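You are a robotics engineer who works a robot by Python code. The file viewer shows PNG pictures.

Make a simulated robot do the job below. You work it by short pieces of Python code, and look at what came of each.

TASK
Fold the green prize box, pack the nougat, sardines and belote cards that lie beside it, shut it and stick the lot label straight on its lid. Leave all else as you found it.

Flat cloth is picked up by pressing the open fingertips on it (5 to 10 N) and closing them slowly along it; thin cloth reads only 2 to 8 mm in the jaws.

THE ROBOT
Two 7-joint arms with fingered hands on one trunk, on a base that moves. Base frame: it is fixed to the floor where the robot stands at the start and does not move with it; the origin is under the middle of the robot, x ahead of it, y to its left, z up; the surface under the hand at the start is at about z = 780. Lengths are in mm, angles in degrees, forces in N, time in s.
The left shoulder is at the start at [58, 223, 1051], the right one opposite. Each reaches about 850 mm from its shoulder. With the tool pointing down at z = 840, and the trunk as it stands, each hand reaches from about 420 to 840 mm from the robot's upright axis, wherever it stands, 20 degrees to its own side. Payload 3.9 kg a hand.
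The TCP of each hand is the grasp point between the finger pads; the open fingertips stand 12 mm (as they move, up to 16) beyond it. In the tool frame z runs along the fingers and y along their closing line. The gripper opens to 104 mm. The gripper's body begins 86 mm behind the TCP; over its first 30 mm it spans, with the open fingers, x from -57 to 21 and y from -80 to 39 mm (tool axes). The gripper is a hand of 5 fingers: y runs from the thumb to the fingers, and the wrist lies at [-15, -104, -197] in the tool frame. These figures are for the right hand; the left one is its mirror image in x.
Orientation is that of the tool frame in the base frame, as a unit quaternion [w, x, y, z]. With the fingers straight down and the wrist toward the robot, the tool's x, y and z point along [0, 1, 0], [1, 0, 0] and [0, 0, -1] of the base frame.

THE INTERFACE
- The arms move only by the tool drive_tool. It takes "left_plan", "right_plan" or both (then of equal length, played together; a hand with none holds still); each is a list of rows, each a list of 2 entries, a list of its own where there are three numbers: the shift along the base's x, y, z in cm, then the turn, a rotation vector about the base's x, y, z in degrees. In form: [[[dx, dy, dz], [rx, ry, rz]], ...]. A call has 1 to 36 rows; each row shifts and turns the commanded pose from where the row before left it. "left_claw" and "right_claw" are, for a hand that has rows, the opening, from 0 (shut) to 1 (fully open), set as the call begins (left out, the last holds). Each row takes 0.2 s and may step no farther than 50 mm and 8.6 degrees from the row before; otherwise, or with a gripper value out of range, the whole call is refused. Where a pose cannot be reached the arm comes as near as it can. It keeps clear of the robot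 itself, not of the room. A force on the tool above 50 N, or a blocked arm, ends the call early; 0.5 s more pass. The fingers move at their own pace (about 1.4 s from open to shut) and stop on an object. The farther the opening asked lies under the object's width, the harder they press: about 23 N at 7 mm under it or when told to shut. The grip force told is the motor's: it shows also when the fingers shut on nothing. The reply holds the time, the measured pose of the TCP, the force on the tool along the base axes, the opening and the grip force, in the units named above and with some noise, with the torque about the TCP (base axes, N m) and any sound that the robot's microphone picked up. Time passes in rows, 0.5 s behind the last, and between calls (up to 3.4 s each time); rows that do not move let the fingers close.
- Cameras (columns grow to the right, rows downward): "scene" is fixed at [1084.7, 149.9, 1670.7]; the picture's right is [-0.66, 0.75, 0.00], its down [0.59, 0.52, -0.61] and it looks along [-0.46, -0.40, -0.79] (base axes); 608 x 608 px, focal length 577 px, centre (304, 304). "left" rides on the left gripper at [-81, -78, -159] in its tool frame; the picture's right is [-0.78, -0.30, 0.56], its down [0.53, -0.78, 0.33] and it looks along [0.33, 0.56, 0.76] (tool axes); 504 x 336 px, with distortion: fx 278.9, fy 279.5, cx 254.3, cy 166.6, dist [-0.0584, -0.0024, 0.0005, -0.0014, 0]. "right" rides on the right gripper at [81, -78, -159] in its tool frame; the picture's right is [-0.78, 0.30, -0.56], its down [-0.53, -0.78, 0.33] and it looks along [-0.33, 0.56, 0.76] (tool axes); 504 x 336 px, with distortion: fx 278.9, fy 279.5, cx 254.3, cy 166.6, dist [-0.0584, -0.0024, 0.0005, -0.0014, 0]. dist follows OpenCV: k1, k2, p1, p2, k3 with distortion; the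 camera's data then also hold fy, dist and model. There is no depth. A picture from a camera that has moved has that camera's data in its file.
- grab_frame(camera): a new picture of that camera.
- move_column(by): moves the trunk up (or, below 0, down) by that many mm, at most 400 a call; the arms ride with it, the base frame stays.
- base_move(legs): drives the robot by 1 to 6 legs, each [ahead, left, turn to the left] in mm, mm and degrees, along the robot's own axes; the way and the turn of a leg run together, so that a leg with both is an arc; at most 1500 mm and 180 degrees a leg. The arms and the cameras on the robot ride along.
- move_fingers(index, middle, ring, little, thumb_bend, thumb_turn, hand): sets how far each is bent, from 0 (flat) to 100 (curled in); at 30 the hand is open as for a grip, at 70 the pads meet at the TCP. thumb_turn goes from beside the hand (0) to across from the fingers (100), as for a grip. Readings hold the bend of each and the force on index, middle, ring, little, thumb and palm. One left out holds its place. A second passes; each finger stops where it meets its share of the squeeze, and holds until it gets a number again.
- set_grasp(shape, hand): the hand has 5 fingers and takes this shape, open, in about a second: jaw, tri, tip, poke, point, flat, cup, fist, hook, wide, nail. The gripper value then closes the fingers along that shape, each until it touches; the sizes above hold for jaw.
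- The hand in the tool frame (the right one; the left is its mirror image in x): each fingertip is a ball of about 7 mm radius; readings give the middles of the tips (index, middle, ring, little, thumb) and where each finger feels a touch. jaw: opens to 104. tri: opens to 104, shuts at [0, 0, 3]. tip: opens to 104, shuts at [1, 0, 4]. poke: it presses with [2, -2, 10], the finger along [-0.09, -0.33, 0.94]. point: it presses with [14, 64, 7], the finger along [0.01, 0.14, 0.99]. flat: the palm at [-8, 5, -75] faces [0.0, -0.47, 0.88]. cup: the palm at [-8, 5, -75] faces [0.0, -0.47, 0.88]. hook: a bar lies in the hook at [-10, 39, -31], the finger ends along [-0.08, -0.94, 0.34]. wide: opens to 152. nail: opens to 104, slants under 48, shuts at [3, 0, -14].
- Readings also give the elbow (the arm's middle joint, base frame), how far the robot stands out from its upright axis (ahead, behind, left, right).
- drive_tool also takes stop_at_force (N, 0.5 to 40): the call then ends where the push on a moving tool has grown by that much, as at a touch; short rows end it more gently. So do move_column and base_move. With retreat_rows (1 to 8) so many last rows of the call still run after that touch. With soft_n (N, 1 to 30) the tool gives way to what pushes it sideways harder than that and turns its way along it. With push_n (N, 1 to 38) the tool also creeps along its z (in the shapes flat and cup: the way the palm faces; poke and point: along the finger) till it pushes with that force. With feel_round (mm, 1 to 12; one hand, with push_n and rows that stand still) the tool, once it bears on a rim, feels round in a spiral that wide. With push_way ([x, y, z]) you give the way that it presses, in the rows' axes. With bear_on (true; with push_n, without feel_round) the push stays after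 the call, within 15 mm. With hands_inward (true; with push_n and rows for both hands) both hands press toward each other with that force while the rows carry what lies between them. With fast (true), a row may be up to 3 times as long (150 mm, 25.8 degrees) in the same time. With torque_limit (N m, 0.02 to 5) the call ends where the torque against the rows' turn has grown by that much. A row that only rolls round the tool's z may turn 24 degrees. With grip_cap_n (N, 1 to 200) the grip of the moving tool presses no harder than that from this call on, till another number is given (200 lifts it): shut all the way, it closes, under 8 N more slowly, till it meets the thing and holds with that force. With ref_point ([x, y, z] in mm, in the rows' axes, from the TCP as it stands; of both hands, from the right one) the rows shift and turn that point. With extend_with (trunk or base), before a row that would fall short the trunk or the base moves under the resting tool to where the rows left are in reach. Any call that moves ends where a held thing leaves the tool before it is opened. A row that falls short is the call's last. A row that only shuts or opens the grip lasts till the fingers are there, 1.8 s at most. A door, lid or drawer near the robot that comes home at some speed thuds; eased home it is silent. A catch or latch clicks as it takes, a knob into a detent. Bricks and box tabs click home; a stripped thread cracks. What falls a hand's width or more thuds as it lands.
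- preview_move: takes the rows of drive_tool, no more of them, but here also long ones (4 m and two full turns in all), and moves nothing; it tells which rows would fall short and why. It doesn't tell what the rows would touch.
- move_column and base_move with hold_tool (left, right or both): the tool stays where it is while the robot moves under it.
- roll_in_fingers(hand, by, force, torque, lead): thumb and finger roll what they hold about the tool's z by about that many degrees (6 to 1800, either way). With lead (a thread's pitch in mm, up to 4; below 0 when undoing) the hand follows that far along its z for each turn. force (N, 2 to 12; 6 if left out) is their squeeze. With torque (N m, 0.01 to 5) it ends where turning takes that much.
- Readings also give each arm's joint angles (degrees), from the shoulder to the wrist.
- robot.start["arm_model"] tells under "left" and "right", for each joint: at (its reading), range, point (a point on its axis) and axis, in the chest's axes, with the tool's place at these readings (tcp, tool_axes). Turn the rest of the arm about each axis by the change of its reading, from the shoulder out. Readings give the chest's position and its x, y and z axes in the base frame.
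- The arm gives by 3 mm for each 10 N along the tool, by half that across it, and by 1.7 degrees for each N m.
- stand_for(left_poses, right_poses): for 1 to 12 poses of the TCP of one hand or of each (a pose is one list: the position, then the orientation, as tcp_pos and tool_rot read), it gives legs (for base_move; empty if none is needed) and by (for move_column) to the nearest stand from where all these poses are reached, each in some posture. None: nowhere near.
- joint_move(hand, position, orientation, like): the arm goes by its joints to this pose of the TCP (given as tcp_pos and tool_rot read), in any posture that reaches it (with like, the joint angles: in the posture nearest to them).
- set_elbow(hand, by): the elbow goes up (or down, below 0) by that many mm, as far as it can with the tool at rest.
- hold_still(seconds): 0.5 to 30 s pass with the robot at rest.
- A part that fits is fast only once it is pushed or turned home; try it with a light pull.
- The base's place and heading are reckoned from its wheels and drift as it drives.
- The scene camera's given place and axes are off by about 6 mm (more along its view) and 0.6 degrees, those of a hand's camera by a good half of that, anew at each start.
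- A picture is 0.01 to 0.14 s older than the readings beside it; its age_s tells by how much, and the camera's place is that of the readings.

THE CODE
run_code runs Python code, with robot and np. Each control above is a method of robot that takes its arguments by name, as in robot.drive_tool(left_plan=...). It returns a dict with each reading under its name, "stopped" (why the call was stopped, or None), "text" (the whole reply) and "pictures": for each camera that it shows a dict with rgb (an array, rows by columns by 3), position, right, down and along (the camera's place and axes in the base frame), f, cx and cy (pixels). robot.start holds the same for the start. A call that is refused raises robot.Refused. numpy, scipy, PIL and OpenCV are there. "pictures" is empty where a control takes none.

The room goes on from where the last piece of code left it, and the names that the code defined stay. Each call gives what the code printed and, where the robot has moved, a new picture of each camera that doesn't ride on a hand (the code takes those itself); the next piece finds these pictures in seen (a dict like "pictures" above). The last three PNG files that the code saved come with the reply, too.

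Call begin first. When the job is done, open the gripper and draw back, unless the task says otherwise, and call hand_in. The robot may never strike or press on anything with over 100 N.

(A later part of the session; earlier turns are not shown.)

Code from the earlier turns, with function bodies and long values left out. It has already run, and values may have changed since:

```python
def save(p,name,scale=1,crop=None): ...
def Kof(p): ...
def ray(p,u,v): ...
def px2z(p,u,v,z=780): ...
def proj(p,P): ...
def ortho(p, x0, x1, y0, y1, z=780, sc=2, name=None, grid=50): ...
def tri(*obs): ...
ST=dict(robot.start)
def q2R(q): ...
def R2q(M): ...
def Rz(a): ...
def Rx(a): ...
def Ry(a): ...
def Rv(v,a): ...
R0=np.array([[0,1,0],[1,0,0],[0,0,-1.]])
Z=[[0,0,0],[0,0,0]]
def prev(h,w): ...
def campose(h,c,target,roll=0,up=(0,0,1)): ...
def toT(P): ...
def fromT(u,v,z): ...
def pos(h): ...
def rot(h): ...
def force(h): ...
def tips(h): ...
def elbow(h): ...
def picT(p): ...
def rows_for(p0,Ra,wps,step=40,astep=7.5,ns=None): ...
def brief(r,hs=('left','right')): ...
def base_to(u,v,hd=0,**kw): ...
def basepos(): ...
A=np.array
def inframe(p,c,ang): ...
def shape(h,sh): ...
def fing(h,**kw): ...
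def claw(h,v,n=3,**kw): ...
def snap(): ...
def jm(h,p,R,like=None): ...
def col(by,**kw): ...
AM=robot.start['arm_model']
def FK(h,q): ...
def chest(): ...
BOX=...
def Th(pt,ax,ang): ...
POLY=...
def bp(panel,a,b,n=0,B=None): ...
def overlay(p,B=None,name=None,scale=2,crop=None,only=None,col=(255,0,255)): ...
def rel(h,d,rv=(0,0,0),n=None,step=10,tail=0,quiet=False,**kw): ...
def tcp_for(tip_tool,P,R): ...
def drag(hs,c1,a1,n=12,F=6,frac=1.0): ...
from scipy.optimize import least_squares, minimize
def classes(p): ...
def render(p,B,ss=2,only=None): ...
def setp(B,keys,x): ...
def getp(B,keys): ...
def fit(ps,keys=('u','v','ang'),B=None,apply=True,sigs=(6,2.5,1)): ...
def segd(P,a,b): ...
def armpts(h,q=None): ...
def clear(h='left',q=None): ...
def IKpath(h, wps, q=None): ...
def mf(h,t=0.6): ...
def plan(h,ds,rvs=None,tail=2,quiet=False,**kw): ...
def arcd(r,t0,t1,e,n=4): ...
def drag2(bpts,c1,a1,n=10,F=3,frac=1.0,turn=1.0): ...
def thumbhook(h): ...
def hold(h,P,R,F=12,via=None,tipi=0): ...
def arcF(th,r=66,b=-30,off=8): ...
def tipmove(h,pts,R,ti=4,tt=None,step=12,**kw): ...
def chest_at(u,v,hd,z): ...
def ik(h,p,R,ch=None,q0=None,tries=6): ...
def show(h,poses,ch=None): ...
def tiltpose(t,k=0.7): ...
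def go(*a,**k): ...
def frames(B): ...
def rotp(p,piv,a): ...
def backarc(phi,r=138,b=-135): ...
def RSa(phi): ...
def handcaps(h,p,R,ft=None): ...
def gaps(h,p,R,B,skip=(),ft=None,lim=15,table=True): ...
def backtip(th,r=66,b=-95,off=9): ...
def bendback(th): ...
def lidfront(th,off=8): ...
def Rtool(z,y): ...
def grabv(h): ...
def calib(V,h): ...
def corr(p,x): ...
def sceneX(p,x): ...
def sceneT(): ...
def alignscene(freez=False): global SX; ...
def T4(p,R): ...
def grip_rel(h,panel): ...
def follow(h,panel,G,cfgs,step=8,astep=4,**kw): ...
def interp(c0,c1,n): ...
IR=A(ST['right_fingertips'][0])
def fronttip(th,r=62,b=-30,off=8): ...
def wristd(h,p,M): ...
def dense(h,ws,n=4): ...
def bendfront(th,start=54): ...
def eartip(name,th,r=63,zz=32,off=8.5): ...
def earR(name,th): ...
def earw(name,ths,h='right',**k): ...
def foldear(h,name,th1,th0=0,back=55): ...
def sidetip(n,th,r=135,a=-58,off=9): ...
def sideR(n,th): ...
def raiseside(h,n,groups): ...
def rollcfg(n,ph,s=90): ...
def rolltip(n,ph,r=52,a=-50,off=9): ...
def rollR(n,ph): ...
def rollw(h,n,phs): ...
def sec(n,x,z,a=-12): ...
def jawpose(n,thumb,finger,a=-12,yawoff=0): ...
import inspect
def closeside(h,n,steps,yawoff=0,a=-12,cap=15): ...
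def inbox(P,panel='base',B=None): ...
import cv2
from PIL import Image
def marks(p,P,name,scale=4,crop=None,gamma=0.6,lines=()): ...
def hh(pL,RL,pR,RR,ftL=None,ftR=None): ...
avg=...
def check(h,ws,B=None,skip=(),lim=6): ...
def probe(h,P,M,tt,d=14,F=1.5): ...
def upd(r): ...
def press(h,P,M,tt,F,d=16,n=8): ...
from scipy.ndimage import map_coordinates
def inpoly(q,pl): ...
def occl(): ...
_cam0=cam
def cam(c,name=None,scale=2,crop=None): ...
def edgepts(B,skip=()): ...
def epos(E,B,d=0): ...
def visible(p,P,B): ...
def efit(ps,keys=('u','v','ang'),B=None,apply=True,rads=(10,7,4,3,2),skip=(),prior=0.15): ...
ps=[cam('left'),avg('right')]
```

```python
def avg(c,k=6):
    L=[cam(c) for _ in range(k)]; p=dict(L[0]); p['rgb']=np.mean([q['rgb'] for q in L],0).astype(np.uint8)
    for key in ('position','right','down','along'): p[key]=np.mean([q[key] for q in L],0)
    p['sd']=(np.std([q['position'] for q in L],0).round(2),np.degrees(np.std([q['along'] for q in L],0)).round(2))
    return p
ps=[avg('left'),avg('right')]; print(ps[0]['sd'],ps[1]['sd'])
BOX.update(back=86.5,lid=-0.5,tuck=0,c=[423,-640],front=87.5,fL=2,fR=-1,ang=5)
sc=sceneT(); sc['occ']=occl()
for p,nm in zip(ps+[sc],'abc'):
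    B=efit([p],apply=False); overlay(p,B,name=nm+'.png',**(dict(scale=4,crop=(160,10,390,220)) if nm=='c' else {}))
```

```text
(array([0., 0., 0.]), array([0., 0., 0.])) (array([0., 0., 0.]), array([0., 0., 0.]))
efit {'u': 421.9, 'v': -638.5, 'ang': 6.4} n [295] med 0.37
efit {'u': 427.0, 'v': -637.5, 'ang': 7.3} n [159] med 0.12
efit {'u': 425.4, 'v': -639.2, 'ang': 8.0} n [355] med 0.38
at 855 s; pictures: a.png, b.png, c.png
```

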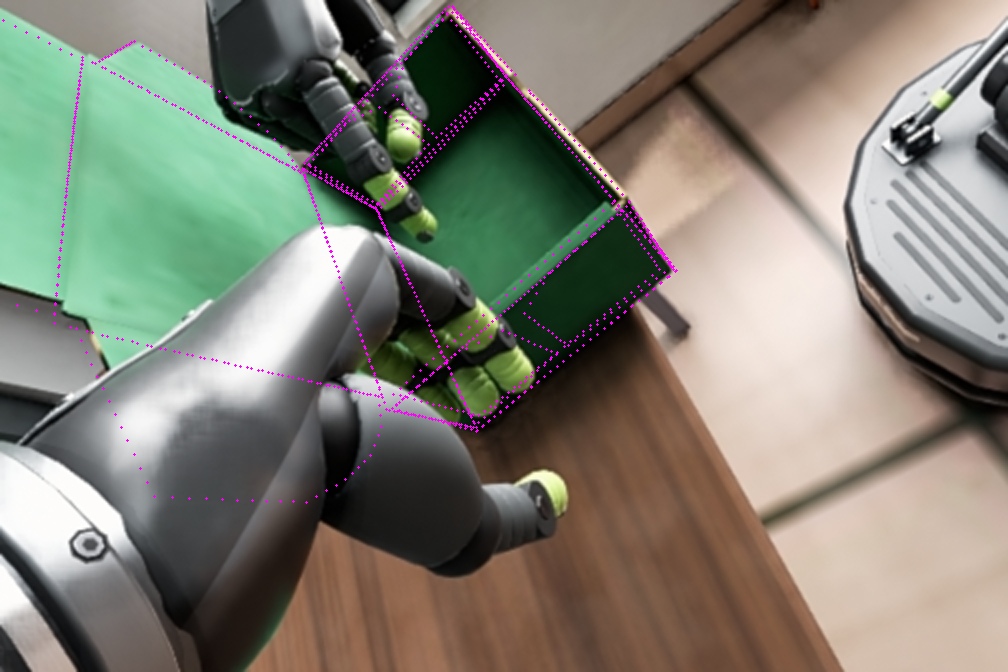

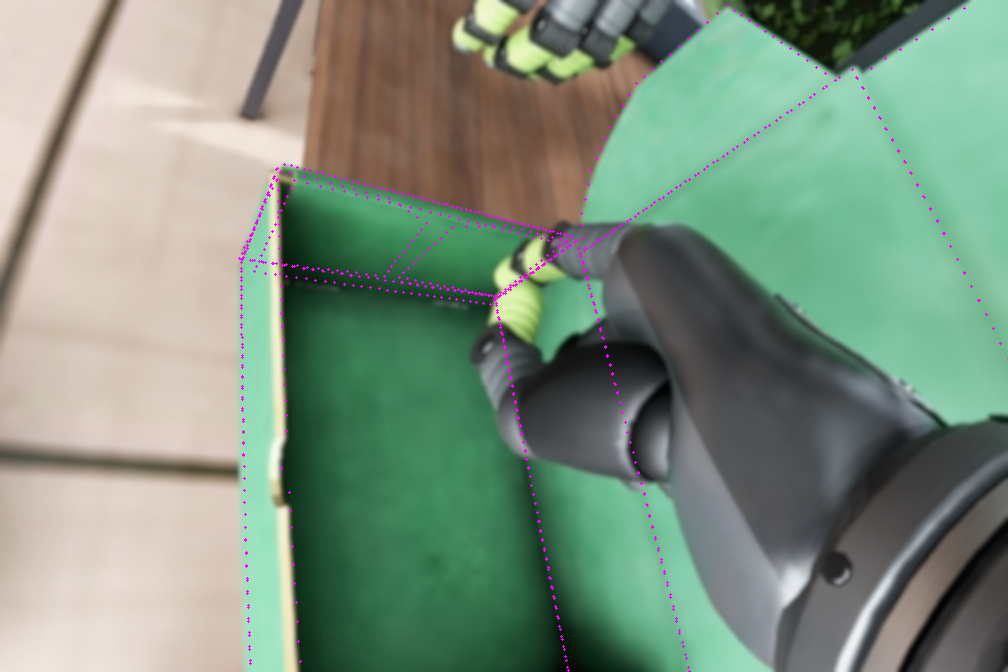

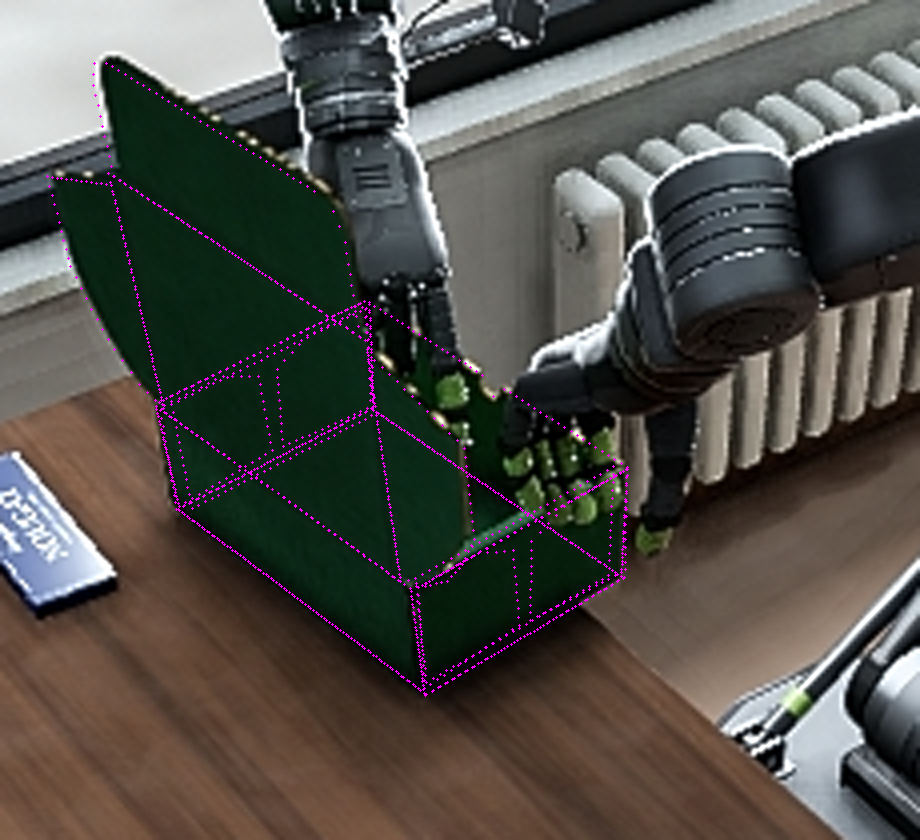

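```python
def avg(c,k=3):
    L=[]
    for i in range(k):
        if i: upd(robot.hold_still(seconds=0.5))
        L.append(cam(c))
    p=dict(L[0]); p['rgb']=np.mean([q['rgb'] for q in L],0).astype(np.uint8)
    for key in ('position','right','down','along'): p[key]=np.mean([q[key] for q in L],0)
    return p
efit(ps+[sc])
RHR=Rz(BOX['ang']+62)@Ry(12)@R0
P=bp('base',5,-8,8)
via=[(tcp_for(IR,P+A([0,0,105]),RHR),RHR)]
if check('right',dense('right',via+[(tcp_for(IR,P+A([0,0,5]),RHR),RHR)]),skip=('base',)):
    hold('right',P,RHR,14,via=via)
    M=Rz(BOX['ang']-90)@R0; tt=A(ST['left_fingertips'][1])
    P=bp('base',0,116,98)
    if check('left',dense('left',[(tcp_for(tt,P,M),M)]),lim=4):
        go(left=(tcp_for(tt,P,M),M),step=15,quiet=True,tail=1)
        rel('left',[0,0,-18],step=1.5,stop_at_force=1.5,quiet=True); print([inbox(t) for t in tips('left')[:2]])
        rel('left',[0,0,0],n=8,push_n=12,push_way=[0,0,-1],quiet=True); print([inbox(t) for t in tips('left')[:2]],force('left'))
        marks(cam('right'),[],'a.png',4,(160,0,380,110),gamma=0.6)
        rel('left',[0,0,22],step=6,quiet=True)
        marks(cam('right'),[],'b.png',4,(160,0,380,110),gamma=0.6)
```

```text
efit {'u': 424.6, 'v': -638.3, 'ang': 7.0} n [294, 163, 366] med 0.34
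right every row is in reach
right p [ 424.4 -707.7  800.2] F [-2.2 -3.4 11.9] op 96.0 ff [12.8, 0.1, 0.0, 0.0, 0.0, 0.0] elb [ 220. -960. 1157.]
  >> right_still pressing with: 14
  >> right_touch: [[11.6, 67.7, 5.6], -, -, -, -]
hold tip [ 432.5 -645.8  789.7] board 349
left every row is in reach
[array([-17.6, 116. ,  87.7]), array([  0.5, 115.6,  87.7])]
[array([-18.2, 114.8,  87.5]), array([ -0.9, 113.6,  88. ])] [-0.8  0.8 11.8]
at 869 s; pictures: scene, a.png, b.png
```

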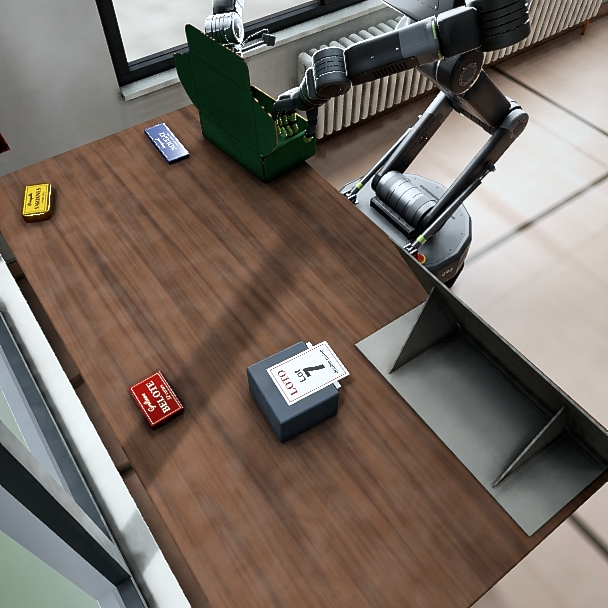

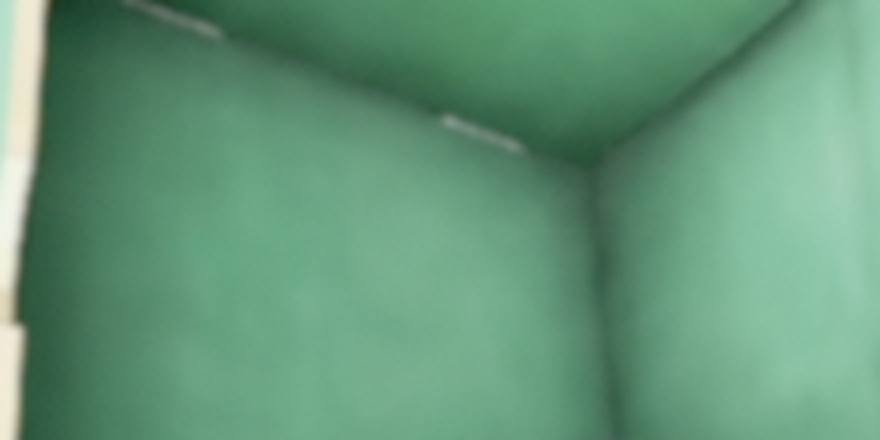

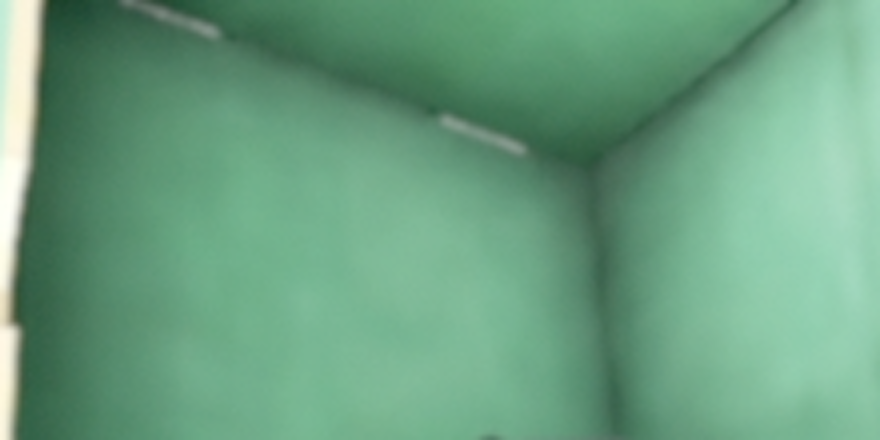

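```python
w=[(pos('right')+A([0,0,125]),rot('right'))]
go(right=w,step=20,quiet=True)
pR,MR,_=jawpose('R',(-4,55),(11,55),a=-8); pL,ML,_=jawpose('L',(-4,55),(11,55),a=-8)
w=[(pR+A([0,0,85]),MR)]
if check('right',dense('right',w)):
    go(right=w,step=25,quiet=True)
    shape('right','jaw'); claw('right',0.3,n=4)
    okR=check('right',dense('right',[(pR,MR)]),lim=3); okL=check('left',dense('left',[(pL+A([0,0,55]),ML),(pL,ML)]),lim=3)
    if okR and okL:
        go(left=[(pL+A([0,0,55]),ML),(pL,ML)],right=[(pR+A([0,0,55]),MR),(pR,MR)],step=15,tail=1,quiet=True)
        r=upd(robot.drive_tool(left_plan=[Z]*8,right_plan=[Z]*8,left_claw=0,right_claw=0,grip_cap_n=7)); brief(r)
        print(inbox(pos('left')),inbox(pos('right')))
```

```text
off target right [-0.7 -0.6 -7.1] 1.9
right every row is in reach
right every row is in reach
left every row is in reach
left p [ 402.6 -525.7  843.5] F [ 0.3 -3.2  0.4] op 3.4 ff [2.9, 2.7, 2.1, 2.4, 7.0, 0.0] elb [ 196. -241. 1173.]
right p [ 431.3 -752.7  838.2] F [-0.4  2.4  0.2] op 6.7 ff [2.3, 3.3, 0.9, 1.9, 5.2, 0.0] elb [ 202. -999. 1119.]
  >> right_touch: [[5.4, 1.2, 3.1], [-11.3, 0.4, 3.6], [-27.9, -0.8, -0.4], [-43.9, -0.4, -11.6], [0.2, -9.1, 2.4]]
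[ -8.1 114.5  62.5] [  -7.3 -114.3   57.2]
at 881 s; pictures: scene
```

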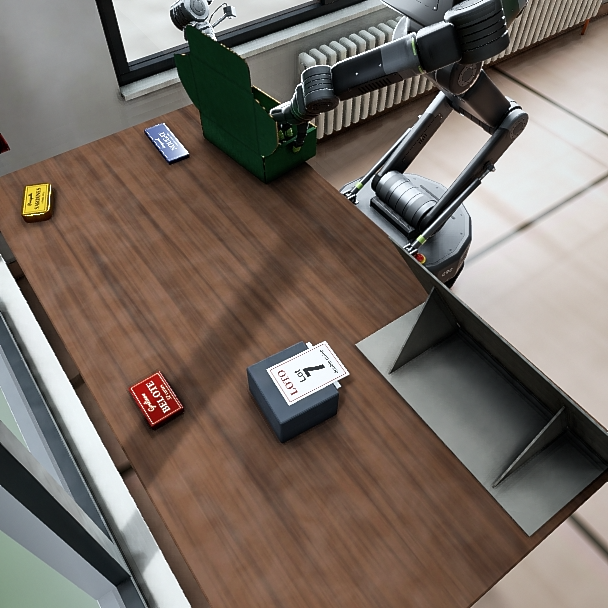

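```python
c=A([*BOX['c'],0.]); da=-BOX['ang']
W_={h:[(c+Rz(da*t)@(pos(h)-c),Rz(da*t)@rot(h)) for t in (0.5,1)] for h in ('left','right')}
go(**W_,step=4,astep=2,tail=1)
BOX['ang']=0
m0=(pos('left')+pos('right'))/2
b=basepos()[0]
base_to(b[0]+60,b[1]+120,0,stop_at_force=15)
d=(pos('left')+pos('right'))/2-m0; BOX['c']=list(A(BOX['c'])+d[:2]); print(BOX['c'])
r=upd(robot.drive_tool(left_plan=[Z]*5,right_plan=[Z]*5,left_claw=0.3,right_claw=0.3,grip_cap_n=200))
go(left=(pos('left')+A([0,0,70]),rot('left')),right=(pos('right')+A([0,0,70]),rot('right')),step=20,tail=2,quiet=True)
ps=[avg('left'),avg('right')]
efit(ps)
overlay(ps[0],name='a.png'); overlay(ps[1],name='b.png')
```

```text
left p [ 415.6 -524.   843.5] F [ 0.7 -4.   0.1] op 3.0 ff [3.3, 2.9, 2.1, 2.3, 6.5, 0.0] elb [ 204. -254. 1159.]
right p [ 417.  -753.2  838.5] F [-0.1  4.2  1. ] op 6.7 ff [2.3, 3.5, 1.0, 2.2, 5.0, 0.1] elb [  192. -1018.  1127.]
  >> right_touch: [[6.2, 1.5, 2.7], [-11.6, -0.6, 4.0], [-28.3, 0.4, 0.4], [-43.1, -0.4, -12.1], [0.2, -9.5, 2.6]]
left p [ 475.  -404.8  843.4] F [ 0.3 -4.  -0.2] op 3.3 ff [2.8, 2.5, 3.1, 2.1, 6.5, 0.0] elb [ 266. -134. 1160.]
right p [ 476.2 -634.9  839. ] F [ 0.4  4.2 -0.4] op 6.9 ff [2.1, 3.8, 0.9, 2.3, 5.0, 0.0] elb [ 252. -899. 1128.]
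  >> right_touch: [[6.2, -0.2, 4.2], [-10.2, -0.3, 5.0], [-27.3, 0.4, -0.1], [-43.0, -0.3, -10.9], [-0.3, -8.9, 2.2]]
(array([ -61.3, -505.8]), -0.3)
[np.float64(483.9360623675776), np.float64(-519.5305185697027)]
efit {'u': 483.4, 'v': -519.4, 'ang': 0.2} n [348, 318] med 0.3
at 891 s; pictures: scene, a.png, b.png
```

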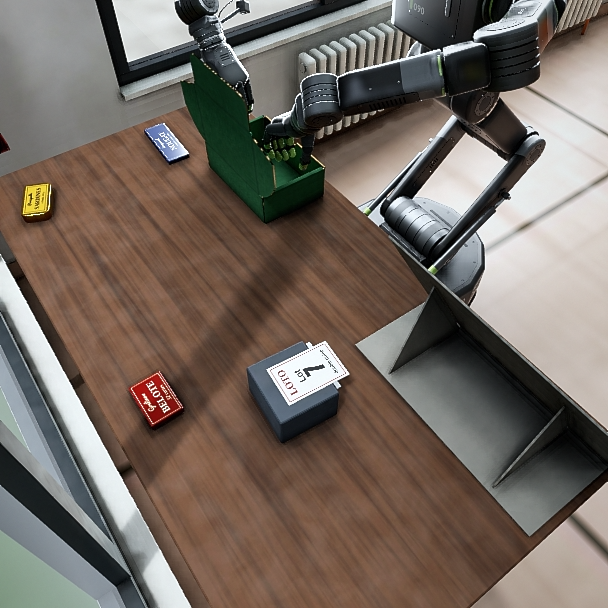

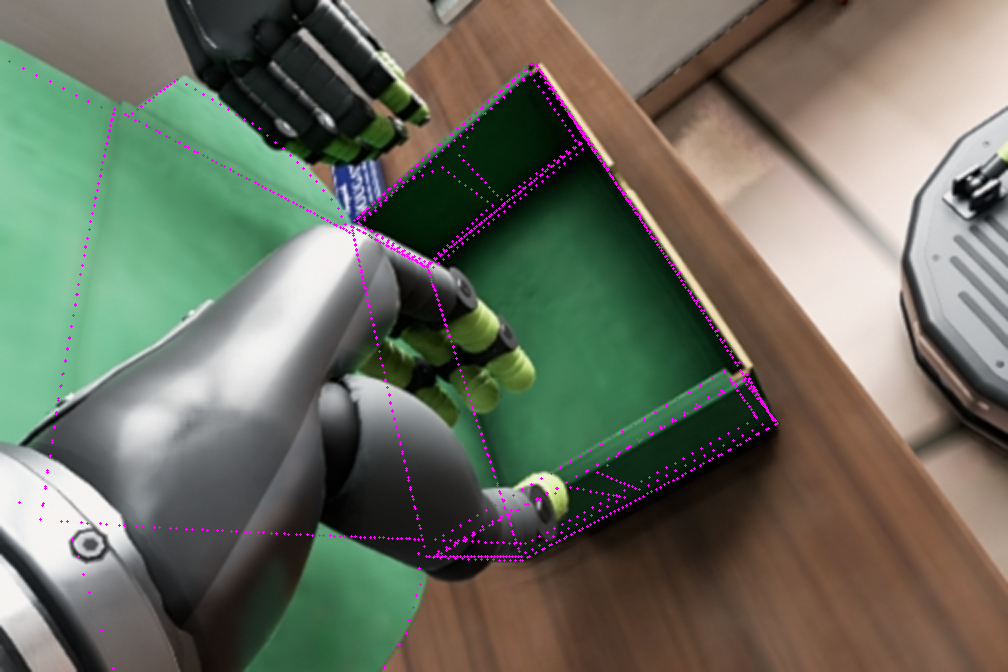

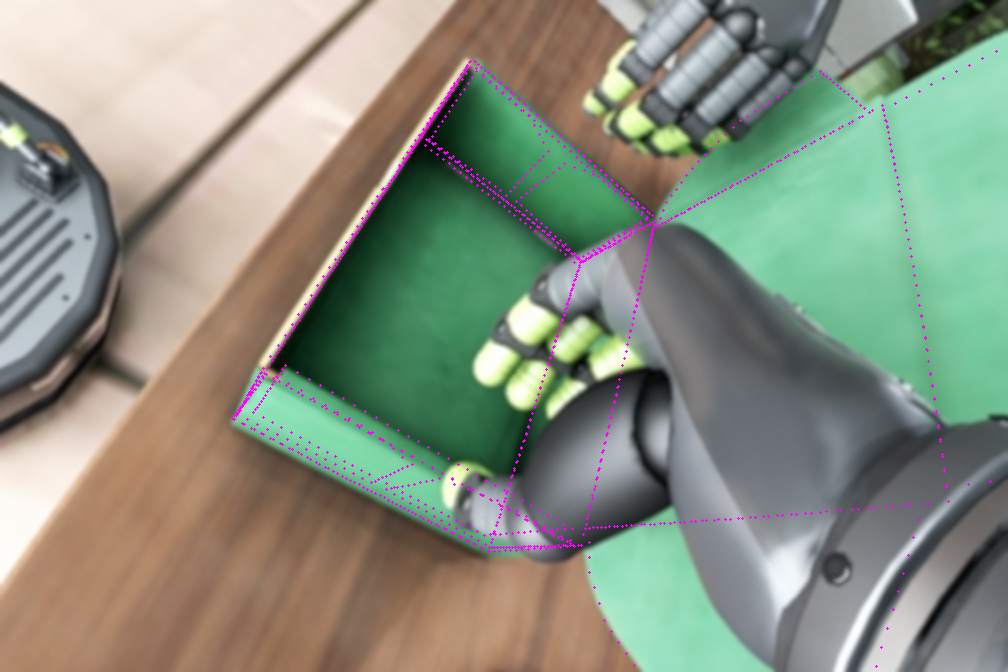

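```python
alignscene()
sc=sceneT()
ortho(sc,540,690,-880,-670,795,4,'a.png')
claw('right',0.85,n=1)
Mr=Rz(15)@Ry(-5)@R0
w=[(A([450,-760,930.]),Rz(60)@R0),(A([530,-800,900.]),Mr)]
ok=check('right',dense('right',w),lim=12)
wl=[(A([400,-330,950.]),Rz(-50)@Ry(-10)@R0)]
okl=check('left',dense('left',wl),lim=12)
if ok and okl:
    go(right=w,step=30,tail=1); go(left=wl,step=30,tail=1)
    pr=avg('right'); save(pr,'b.png',2)
```

```text
scene corr [ 1.1 -1.6 -3.9 -0.8]
right every row is in reach
left every row is in reach
right p [ 531.1 -802.   899.4] F [ 0.2 -0.1  0.1] op 89.8 ff [0.1, 0.0, 0.0, 0.1, 0.1, 0.0] elb [ 176. -863.  910.]
left p [ 401.2 -327.   950. ] F [0.1 0.  0.2] op 32.9 ff [0.0, 0.1, 0.0, 0.0, 0.1, 0.1] elb [ 126.  -22. 1255.]
  off target left [ 1.2  3.  -0. ] 0.5
at 900 s; pictures: scene, a.png, b.png
```

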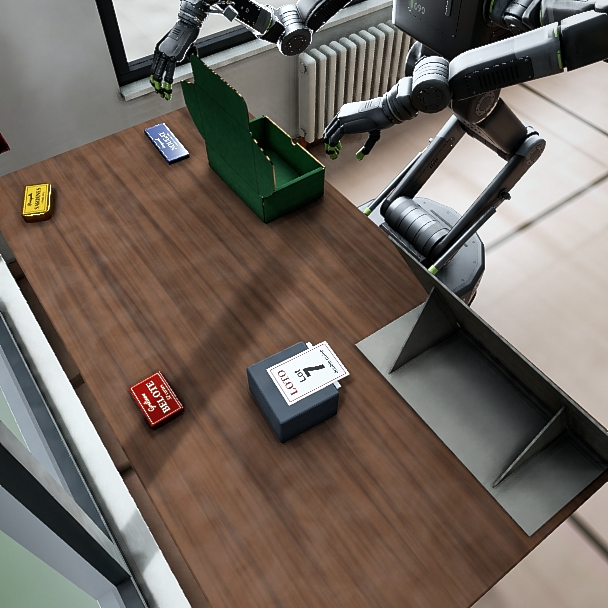

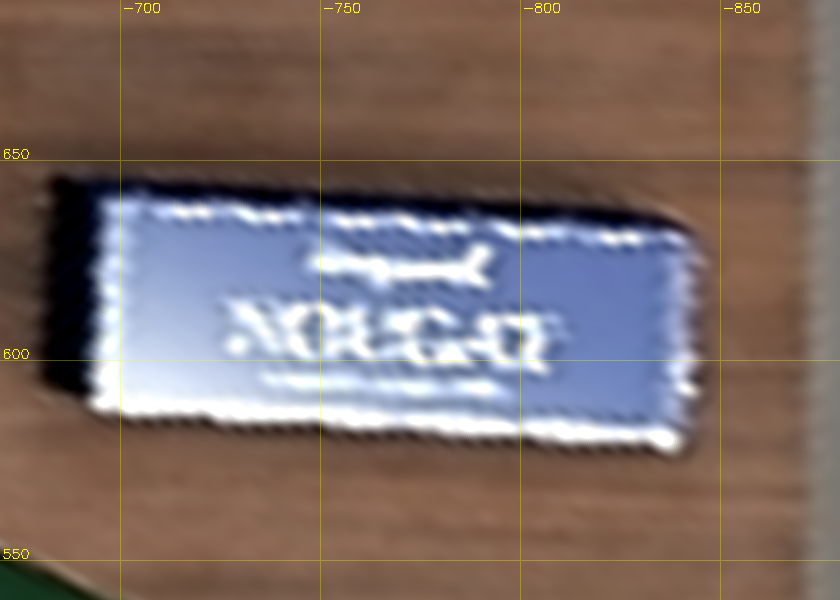

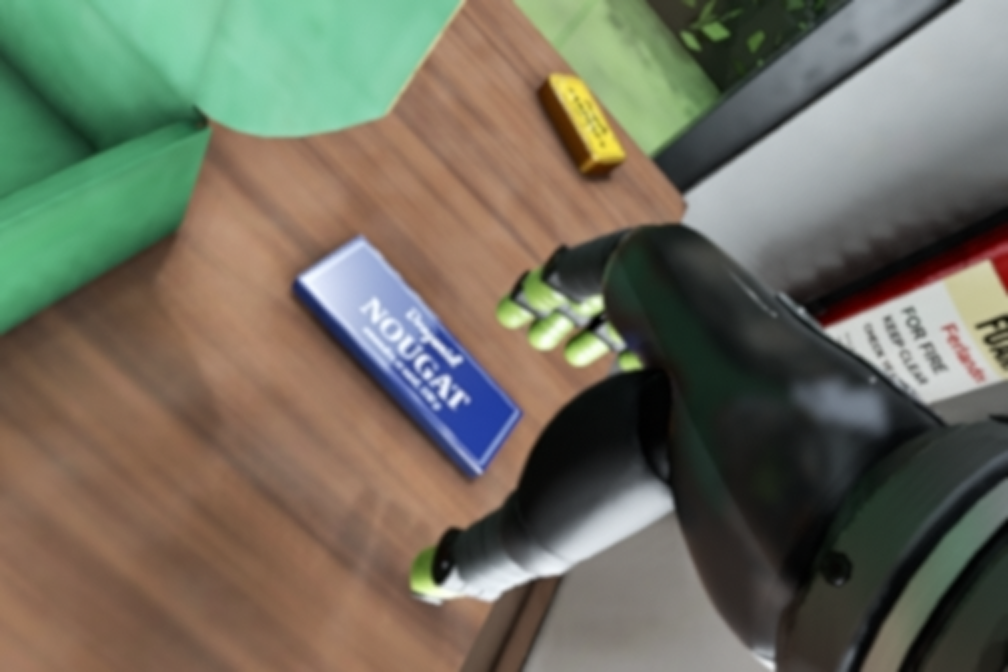

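```python
ortho(pr,540,690,-880,-670,796,4,'a.png')
top=[(298,277),(360,236),(524,412),(481,474)]
for z in (794,796,798): print(z,[px2z(pr,x/2,y/2,z)[:2].round(1) for x,y in top])
print('bottom',[px2z(pr,x/2,y/2,780.5)[:2].round(1) for x,y in [(291,290),(471,479)]])
print('sard',[px2z(pr,x/2,y/2,808)[:2].round(1) for x,y in [(549,75),(579,74),(626,155),(594,166)]])
```

```text
794 [array([ 584.1, -699.2]), array([ 634.7, -701.6]), array([ 629.9, -848.2]), array([ 576. , -845.9])]
796 [array([ 582.8, -699.6]), array([ 633. , -701.9]), array([ 628.3, -847.5]), array([ 574.7, -845.1])]
798 [array([ 581.5, -699.9]), array([ 631.4, -702.3]), array([ 626.6, -846.7]), array([ 573.5, -844.4])]
bottom [array([ 583.7, -700.1]), array([ 577.2, -847.4])]
sard [array([ 925. , -688.1]), array([ 976.4, -703.5]), array([ 938.1, -793. ]), array([ 875.3, -776.7])]
at 900 s; pictures: a.png
```

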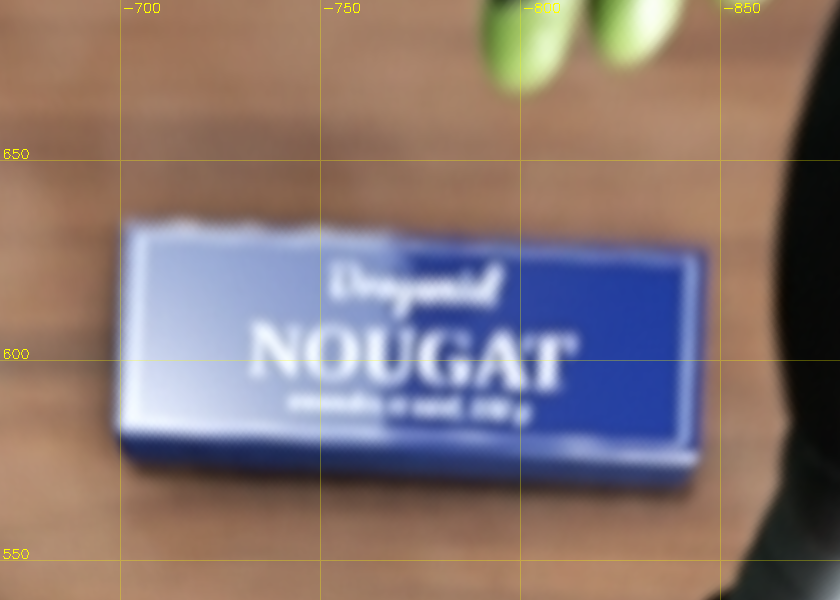

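```python
claw('right',0.72,n=3)
Mn=Rz(-2.6)@R0
pg=A([606.,-773.5,797.])
w=[(A([560,-800,880.]),Rz(5)@R0),(pg+A([0,-3,45]),Mn),(pg,Mn)]
for x in dense('right',w,3): print(gaps('right',*x,BOX,lim=30,table=False),end=' ')
print(wristd('right',pg,Mn)); prev('right',w)
```

```text
[] [] [] [] [] [('fR', 'cam', 28)] [('fR', 'cam', 25)] [('fR', 'cam', 24)] [('fR', 'cam', 23)] 551
right hand would fall short: row 2, 3 (row 2: joint 5, 7 at its end (1 is at the shoulder); short by 64.0 mm and 8.0 degrees; another posture of the arm reaches the last pose; with extend_with the robot looks for a place from which the rows are in reach)
right fingertips at the last pose, as now bent (base frame): [[457.0, -899.0, 793.0], [452.0, -915.0, 793.0], [448.0, -931.0, 797.0], [443.0, -945.0, 810.0], [368.0, -880.0, 794.0]]
at 902 s; pictures: scene
```

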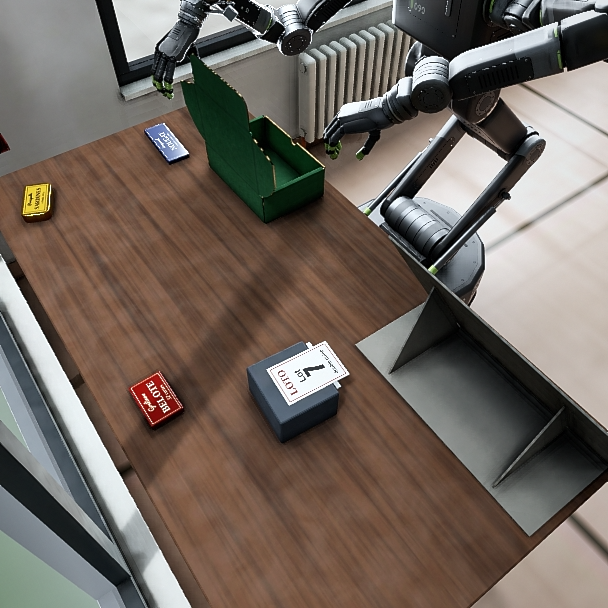

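```python
print(AM['right']['range'],AM['left']['range'])
pp=bp('base',14,0,17); Mp=Rz(BOX['ang'])@R0
show('right',[(A([531,-802,900.]),Rz(10)@R0),(pg,Mn),(A([500,-780,920.]),Mn),(pp+A([0,0,100]),Mp),(pp,Mp)])
for q0 in ([100,35,-125,83,-34,39,103],[43,24,-3,93,-146,88,172],[43,24,-3,93,34,-88,-8]):
    for P_,M_ in ((pg,Mn),(pp,Mp)):
        e,q,el=ik('right',P_,M_,q0=q0,tries=2); print(round(e),q.round(),el.round())
```

```text
[[-66.0, 170.0], [-23.0, 147.0], [-147.0, 147.0], [2.0, 144.0], [-164.0, 164.0], [-115.0, 115.0], [-172.0, 172.0]] [[-66.0, 170.0], [-23.0, 147.0], [-147.0, 147.0], [2.0, 144.0], [-164.0, 164.0], [-115.0, 115.0], [-172.0, 172.0]]
right p [ 531. -802.  900.] err 0 q [ 65.  51. -52.  90.  58. -69.  22.] elb [ 167. -971. 1034.]
right p [ 606. -774.  797.] err 0 q [ 63.  33. -57.  66.  42. -59.  32.] elb [ 219. -894.  995.]
right p [ 500. -780.  920.] err 0 q [ 65.  51. -52. 102.  49. -80.  43.] elb [ 167. -972. 1036.]
right p [ 497. -519.  898.] err 0 q [ 71.  15. -65.  93.  33. -92.  62.] elb [ 268. -797. 1010.]
right p [ 497. -519.  798.] err 0 q [ 62.  16. -70.  88.  25. -81.  64.] elb [ 246. -798.  967.]
0 [ 100.   31. -131.   66.   77.  -30.   56.] [ 259. -883. 1148.]
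0 [ 105.    7. -132.   88.   57.  -49.  103.] [ 295. -753. 1181.]
29 [  49.   10.    1.   63. -163.   71.  171.] [ 211. -786.  916.]
98 [  30.   -8.   -5.   89. -163.   76.  171.] [ 132. -679.  849.]
0 [ 49.  13. -11.  66.  14. -72.   7.] [ 208. -800.  917.]
0 [ 39.  -3. -33.  88.  -4. -87.  32.] [ 170. -698.  872.]
at 902 s; pictures: none, as the robot has not moved
```

```python
go(right=(A([480,-830,980.]),rot('right')),step=30,quiet=True)
b=basepos()[0]; base_to(b[0]-220,b[1],0)
pr_,pl_=pos('right'),pos('left')
PR=A([230,-800,960.]); PL=A([200,-300,960.])
e,qr,el=ik('right',PR,Rz(10)@R0); print(e,qr.round(),el.round())
e,ql,el=ik('left',PL,Rz(-15)@R0); print(e,ql.round(),el.round())
jm('right',PR,Rz(10)@R0,like=qr)
jm('left',PL,Rz(-15)@R0,like=ql)
```

```text
off target right [-0.  -1.2  2.8] 0.1
left p [ 175.2 -328.7  951.2] F [-0.9 -0.1  1.2] op 32.9 ff [0.0, 0.0, 0.0, 0.0, 0.0, 0.0] elb [ -97.  -22. 1256.]
right p [ 254.7 -831.9  981.7] F [-0.7  0.3  1.2] op 75.6 ff [0.1, 0.0, 0.0, 0.0, 0.0, 0.0] elb [ -40. -875.  928.]
(array([-280.6, -505.2]), -0.4)
0.004538012442059839 [ 66.  61. -49. 109.  64. -77.  31.] [  -98. -1008.  1062.]
0.005211152577931209 [ 67.  54. -51. 119.  59. -84.  41.] [ -58.  -26. 1048.]
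right p [ 230.  -800.5  959.9] F [ 0.5  0.3 -0.2] op 75.6 ff [0.0, 0.1, 0.0, 0.0, 0.0, 0.1] elb [  -99. -1010.  1062.]
[65.5, 60.7, -47.8, 109.4, 63.2, -78.0, 30.3]
left p [ 199.4 -300.2  961.1] F [-0.2  0.1 -1.3] op 32.9 ff [0.0, 0.0, 0.0, 0.1, 0.0, 0.0] elb [ -60.  -26. 1049.]
[66.7, 54.1, -50.1, 119.5, 58.9, -84.4, 40.3]
at 915 s; pictures: scene
```

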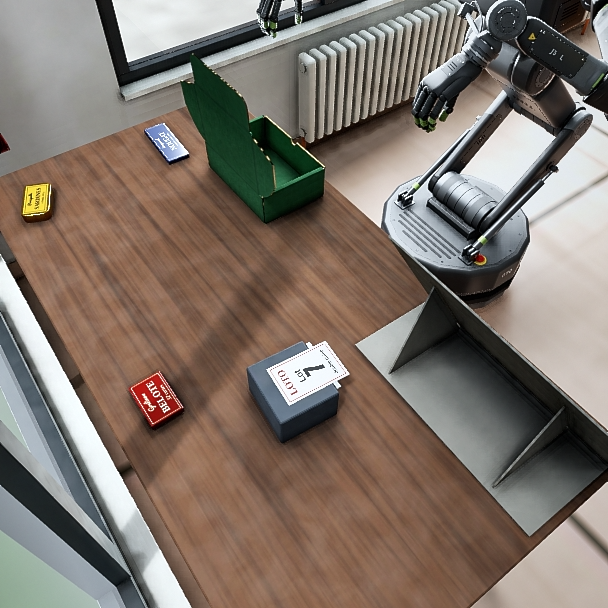

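```python
base_to(-60,-505,0)
Mr=Rz(10)@R0
w=[(A([540,-800,890.]),Mr)]
if check('right',dense('right',w),lim=12): go(right=w,step=30,tail=1,quiet=True)
ps=[avg('left'),avg('right')]; efit(ps)
def blob(p,test,z,box,sc=3,name=None):
    im=ortho(p,*box,z,sc,None,grid=0).astype(float); m=test(im[...,0],im[...,1],im[...,2]).astype(np.uint8)
    m=cv2.morphologyEx(m,cv2.MORPH_CLOSE,np.ones((15,15),np.uint8))
    cs,_=cv2.findContours(m,cv2.RETR_EXTERNAL,cv2.CHAIN_APPROX_NONE); c=max(cs,key=cv2.contourArea)
    q=cv2.boxPoints(cv2.minAreaRect(c)); Q=np.c_[box[1]-(q[:,1]+.5)/sc,box[3]-(q[:,0]+.5)/sc]
    if name:
        o=ortho(p,*box,z,sc); cv2.polylines(o,[np.int32(q)],True,(255,0,255),1); Image.fromarray(o).save(name)
    return Q.round(1)
print(blob(ps[1],lambda r,g,b:b>r+8,794.5,(540,690,-880,-670),4,'a.png'))
overlay(ps[0],name='b.png')
```

```text
left p [ 423.3 -300.3  960.4] F [-0.3  0.1  0.5] op 32.9 ff [0.1, 0.0, 0.0, 0.0, 0.0, 0.0] elb [ 165.  -27. 1048.]
right p [ 453.7 -800.4  959.8] F [ 0.6  0.1 -0.2] op 75.6 ff [0.1, 0.0, 0.0, 0.0, 0.1, 0.0] elb [  124. -1008.  1059.]
(array([ -60.4, -503.9]), -0.4)
right every row is in reach
  off target right [-3.4  0.1 -0. ] 0.2
efit {'u': 482.9, 'v': -520.1, 'ang': 0.4} n [298, 70] med 0.24
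[[ 577.3 -698.1]
 [ 637.4 -701. ]
 [ 630.4 -848.7]
 [ 570.3 -845.8]]
at 920 s; pictures: scene, a.png, b.png
```

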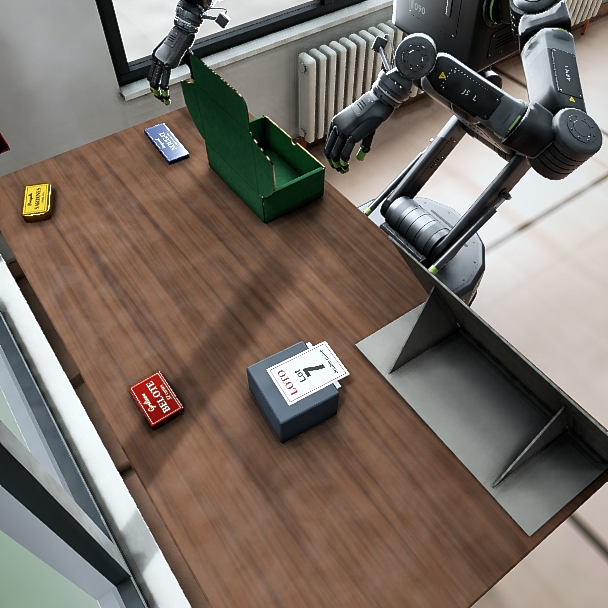

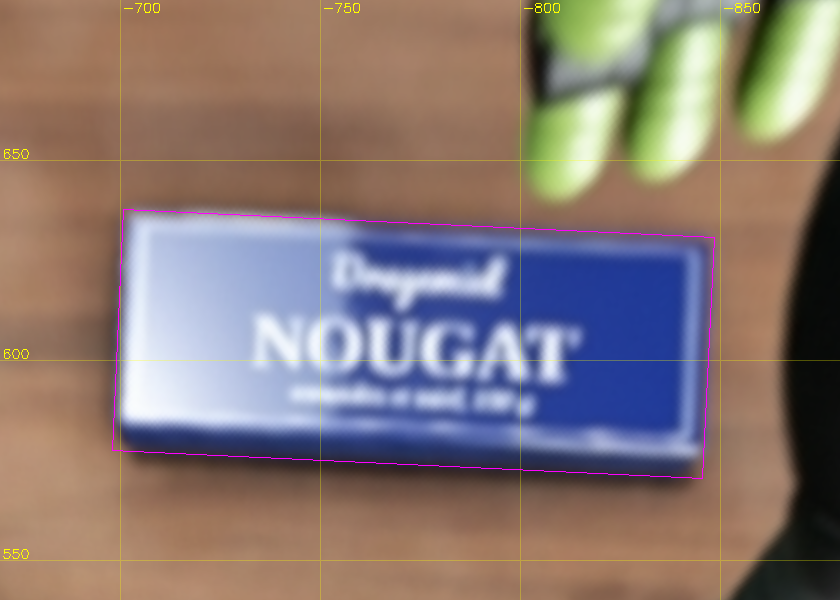

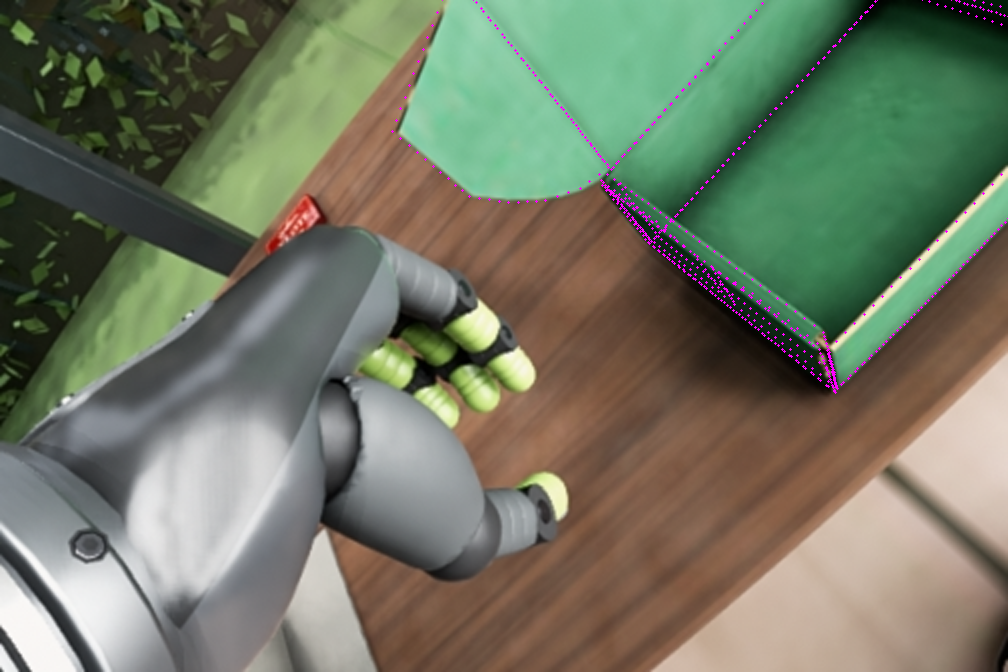

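```python
def pick(h,pg,M,op,cap=14,up=1.5,pre=(),lim=10,zt=780.5):
    pg=A(pg,float); w=list(pre)+[(A([pg[0],pg[1],zt+60]),M),(A([pg[0],pg[1],zt+22]),M)]
    if not check(h,dense(h,w,3),lim=lim): return False
    go(**{h:w,h+'_claw':op},step=20,tail=1,quiet=True)
    r=rel(h,[0,0,-14],step=1.5,stop_at_force=2,quiet=True); print('touch',pos(h),r['stopped'] is not None,ST[h+'_finger forces'])
    rel(h,[0,0,up],n=1,quiet=True)
    r=claw(h,0,n=6,grip_cap_n=cap); brief(r,[h]); print(ST.get(h+'_touch'))
    return True
if pick('right',[607,-772.5],Mn,0.68):
    cam('right','a.png')
    rel('right',[0,0,25],step=6,tail=2); print(mf('right'))
    cam('right','b.png')
```

```text
right every row is in reach
touch [ 607.8 -771.7  791.7] True [0.0, 1.6, 0.0, 0.1, 0.1, 0.1]
right p [ 609.  -771.7  793.3] F [ 0.7 -0.   0.1] op 47.8 ff [8.0, 4.7, 1.9, 0.0, 14.2, 0.0] elb [ 218. -893.  993.]
  >> right_touch: [[6.0, 25.3, 3.7], [-10.6, 25.9, 3.7], [-27.7, 25.5, 1.2], -, [0.9, -28.9, 2.9]]
[[6.0, 25.3, 3.7], [-10.6, 25.9, 3.7], [-27.7, 25.5, 1.2], None, [0.9, -28.9, 2.9]]
right p [ 609.2 -771.9  818.3] F [ 0.5 -0.1 -1.8] op 47.0 ff [7.3, 5.1, 1.8, 0.0, 14.5, 0.0] elb [ 220. -895. 1001.]
  >> right_touch: [[6.7, 26.0, 3.8], [-10.6, 26.2, 4.2], [-28.0, 26.2, 2.3], -, [-0.7, -28.5, 3.7]]
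[ 0.1  0.3 -1.4]
at 930 s; pictures: scene, a.png, b.png
```

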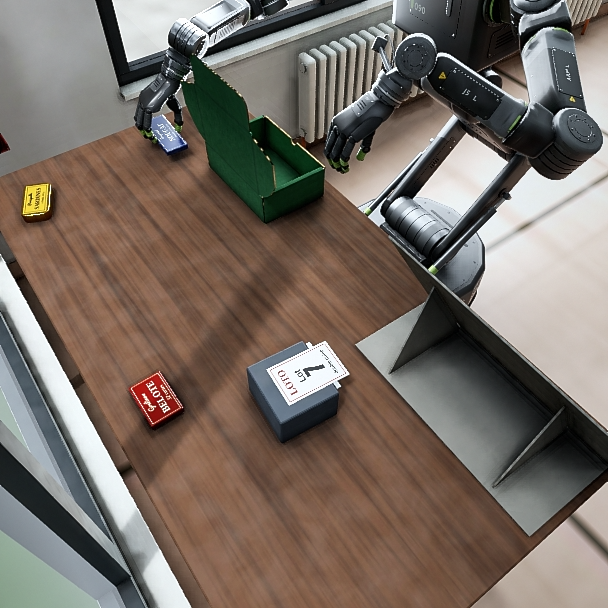

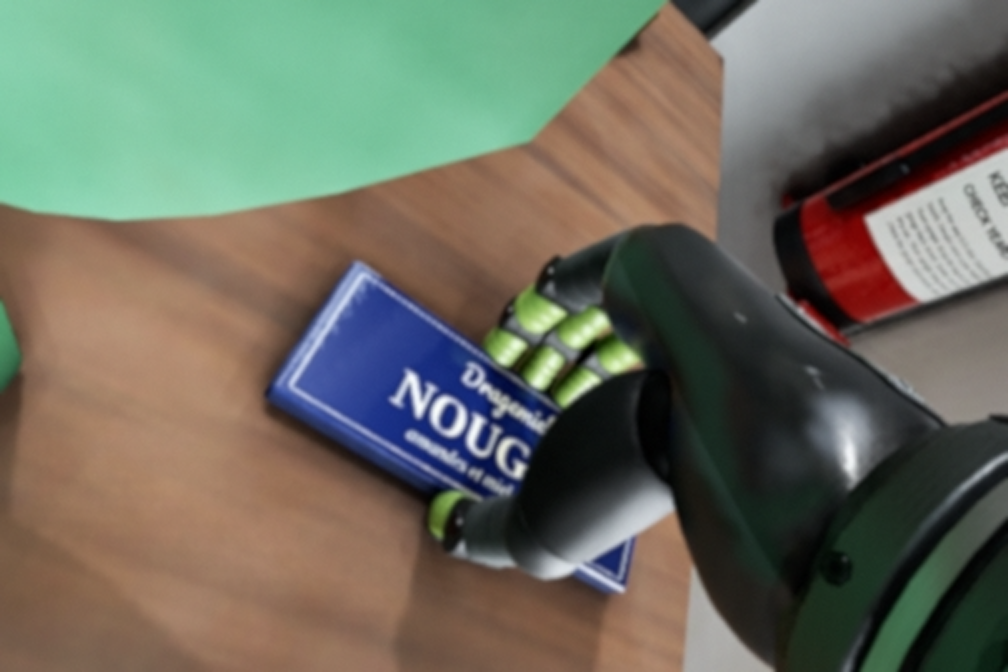

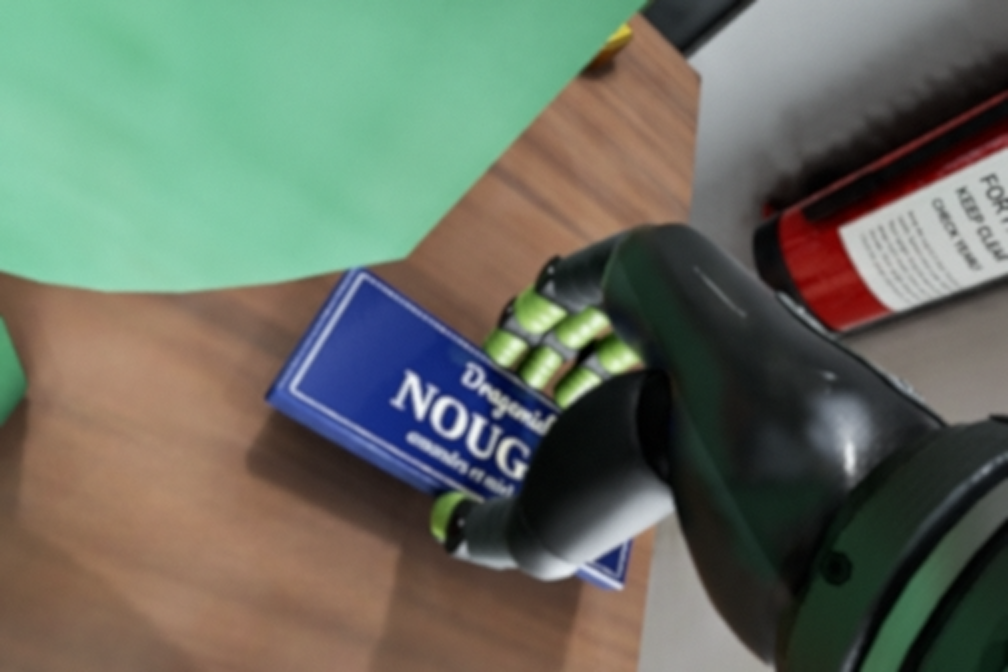

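```python
Mp=Rz(BOX['ang'])@R0
for a_ in (10,14,18,22): print(a_,gaps('right',bp('base',a_,0,14),Mp,BOX,lim=15,table=False,skip=('base',)))
pp=bp('base',16,0,24)
w=[(A([540,-795,835.]),Mn),(A([490,-795,905.]),Mp),(bp('base',10,0,124),Mp),(pp+A([0,0,40]),Mp),(pp,Mp)]
print(hh(pos('left'),rot('left'),*w[2]))
if check('right',dense('right',w),lim=6,skip=('base',)):
    go(right=w[:3],step=25,quiet=True,tail=1)
    pr=cam('right'); overlay(pr,name='a.png')
    r=go(right=w[3:],step=10,quiet=True,stop_at_force=4)
    r=rel('right',[0,0,-14],step=1.5,stop_at_force=2.5); print(inbox(pos('right')))
    cam('right','b.png')
```

```text
10 [('back', 'f1a', 14)]
14 [('back', 'f1a', 10)]
18 [('back', 'f1a', 6)]
22 [('back', 'f1a', 2), ('lid', 'f1a', 13)]
(87, 'cam', 'cam')
right every row is in reach
right p [ 498.9 -521.8  796.6] F [-0.6  1.1  1.8] op 46.9 ff [7.0, 5.3, 2.0, 0.1, 14.6, 0.0] elb [ 242. -799.  964.]
STOPPED: stopped in row 9 (right hand): the force on the tool changed by as much as was asked; the commanded pose now lies on the row's line, as far along as the tool got
  >> right_touch: [[7.0, 26.5, 4.5], [-11.1, 26.3, 4.6], [-27.5, 24.4, 1.1], -, [1.0, -29.1, 3.2]]
  >> stopped in row 9 (right hand): the force on the tool changed by as much as was asked; the commanded pose now lies on the row's line, as far along as the tool got
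[16.  -1.8 15.6]
at 941 s; pictures: scene, a.png, b.png
```

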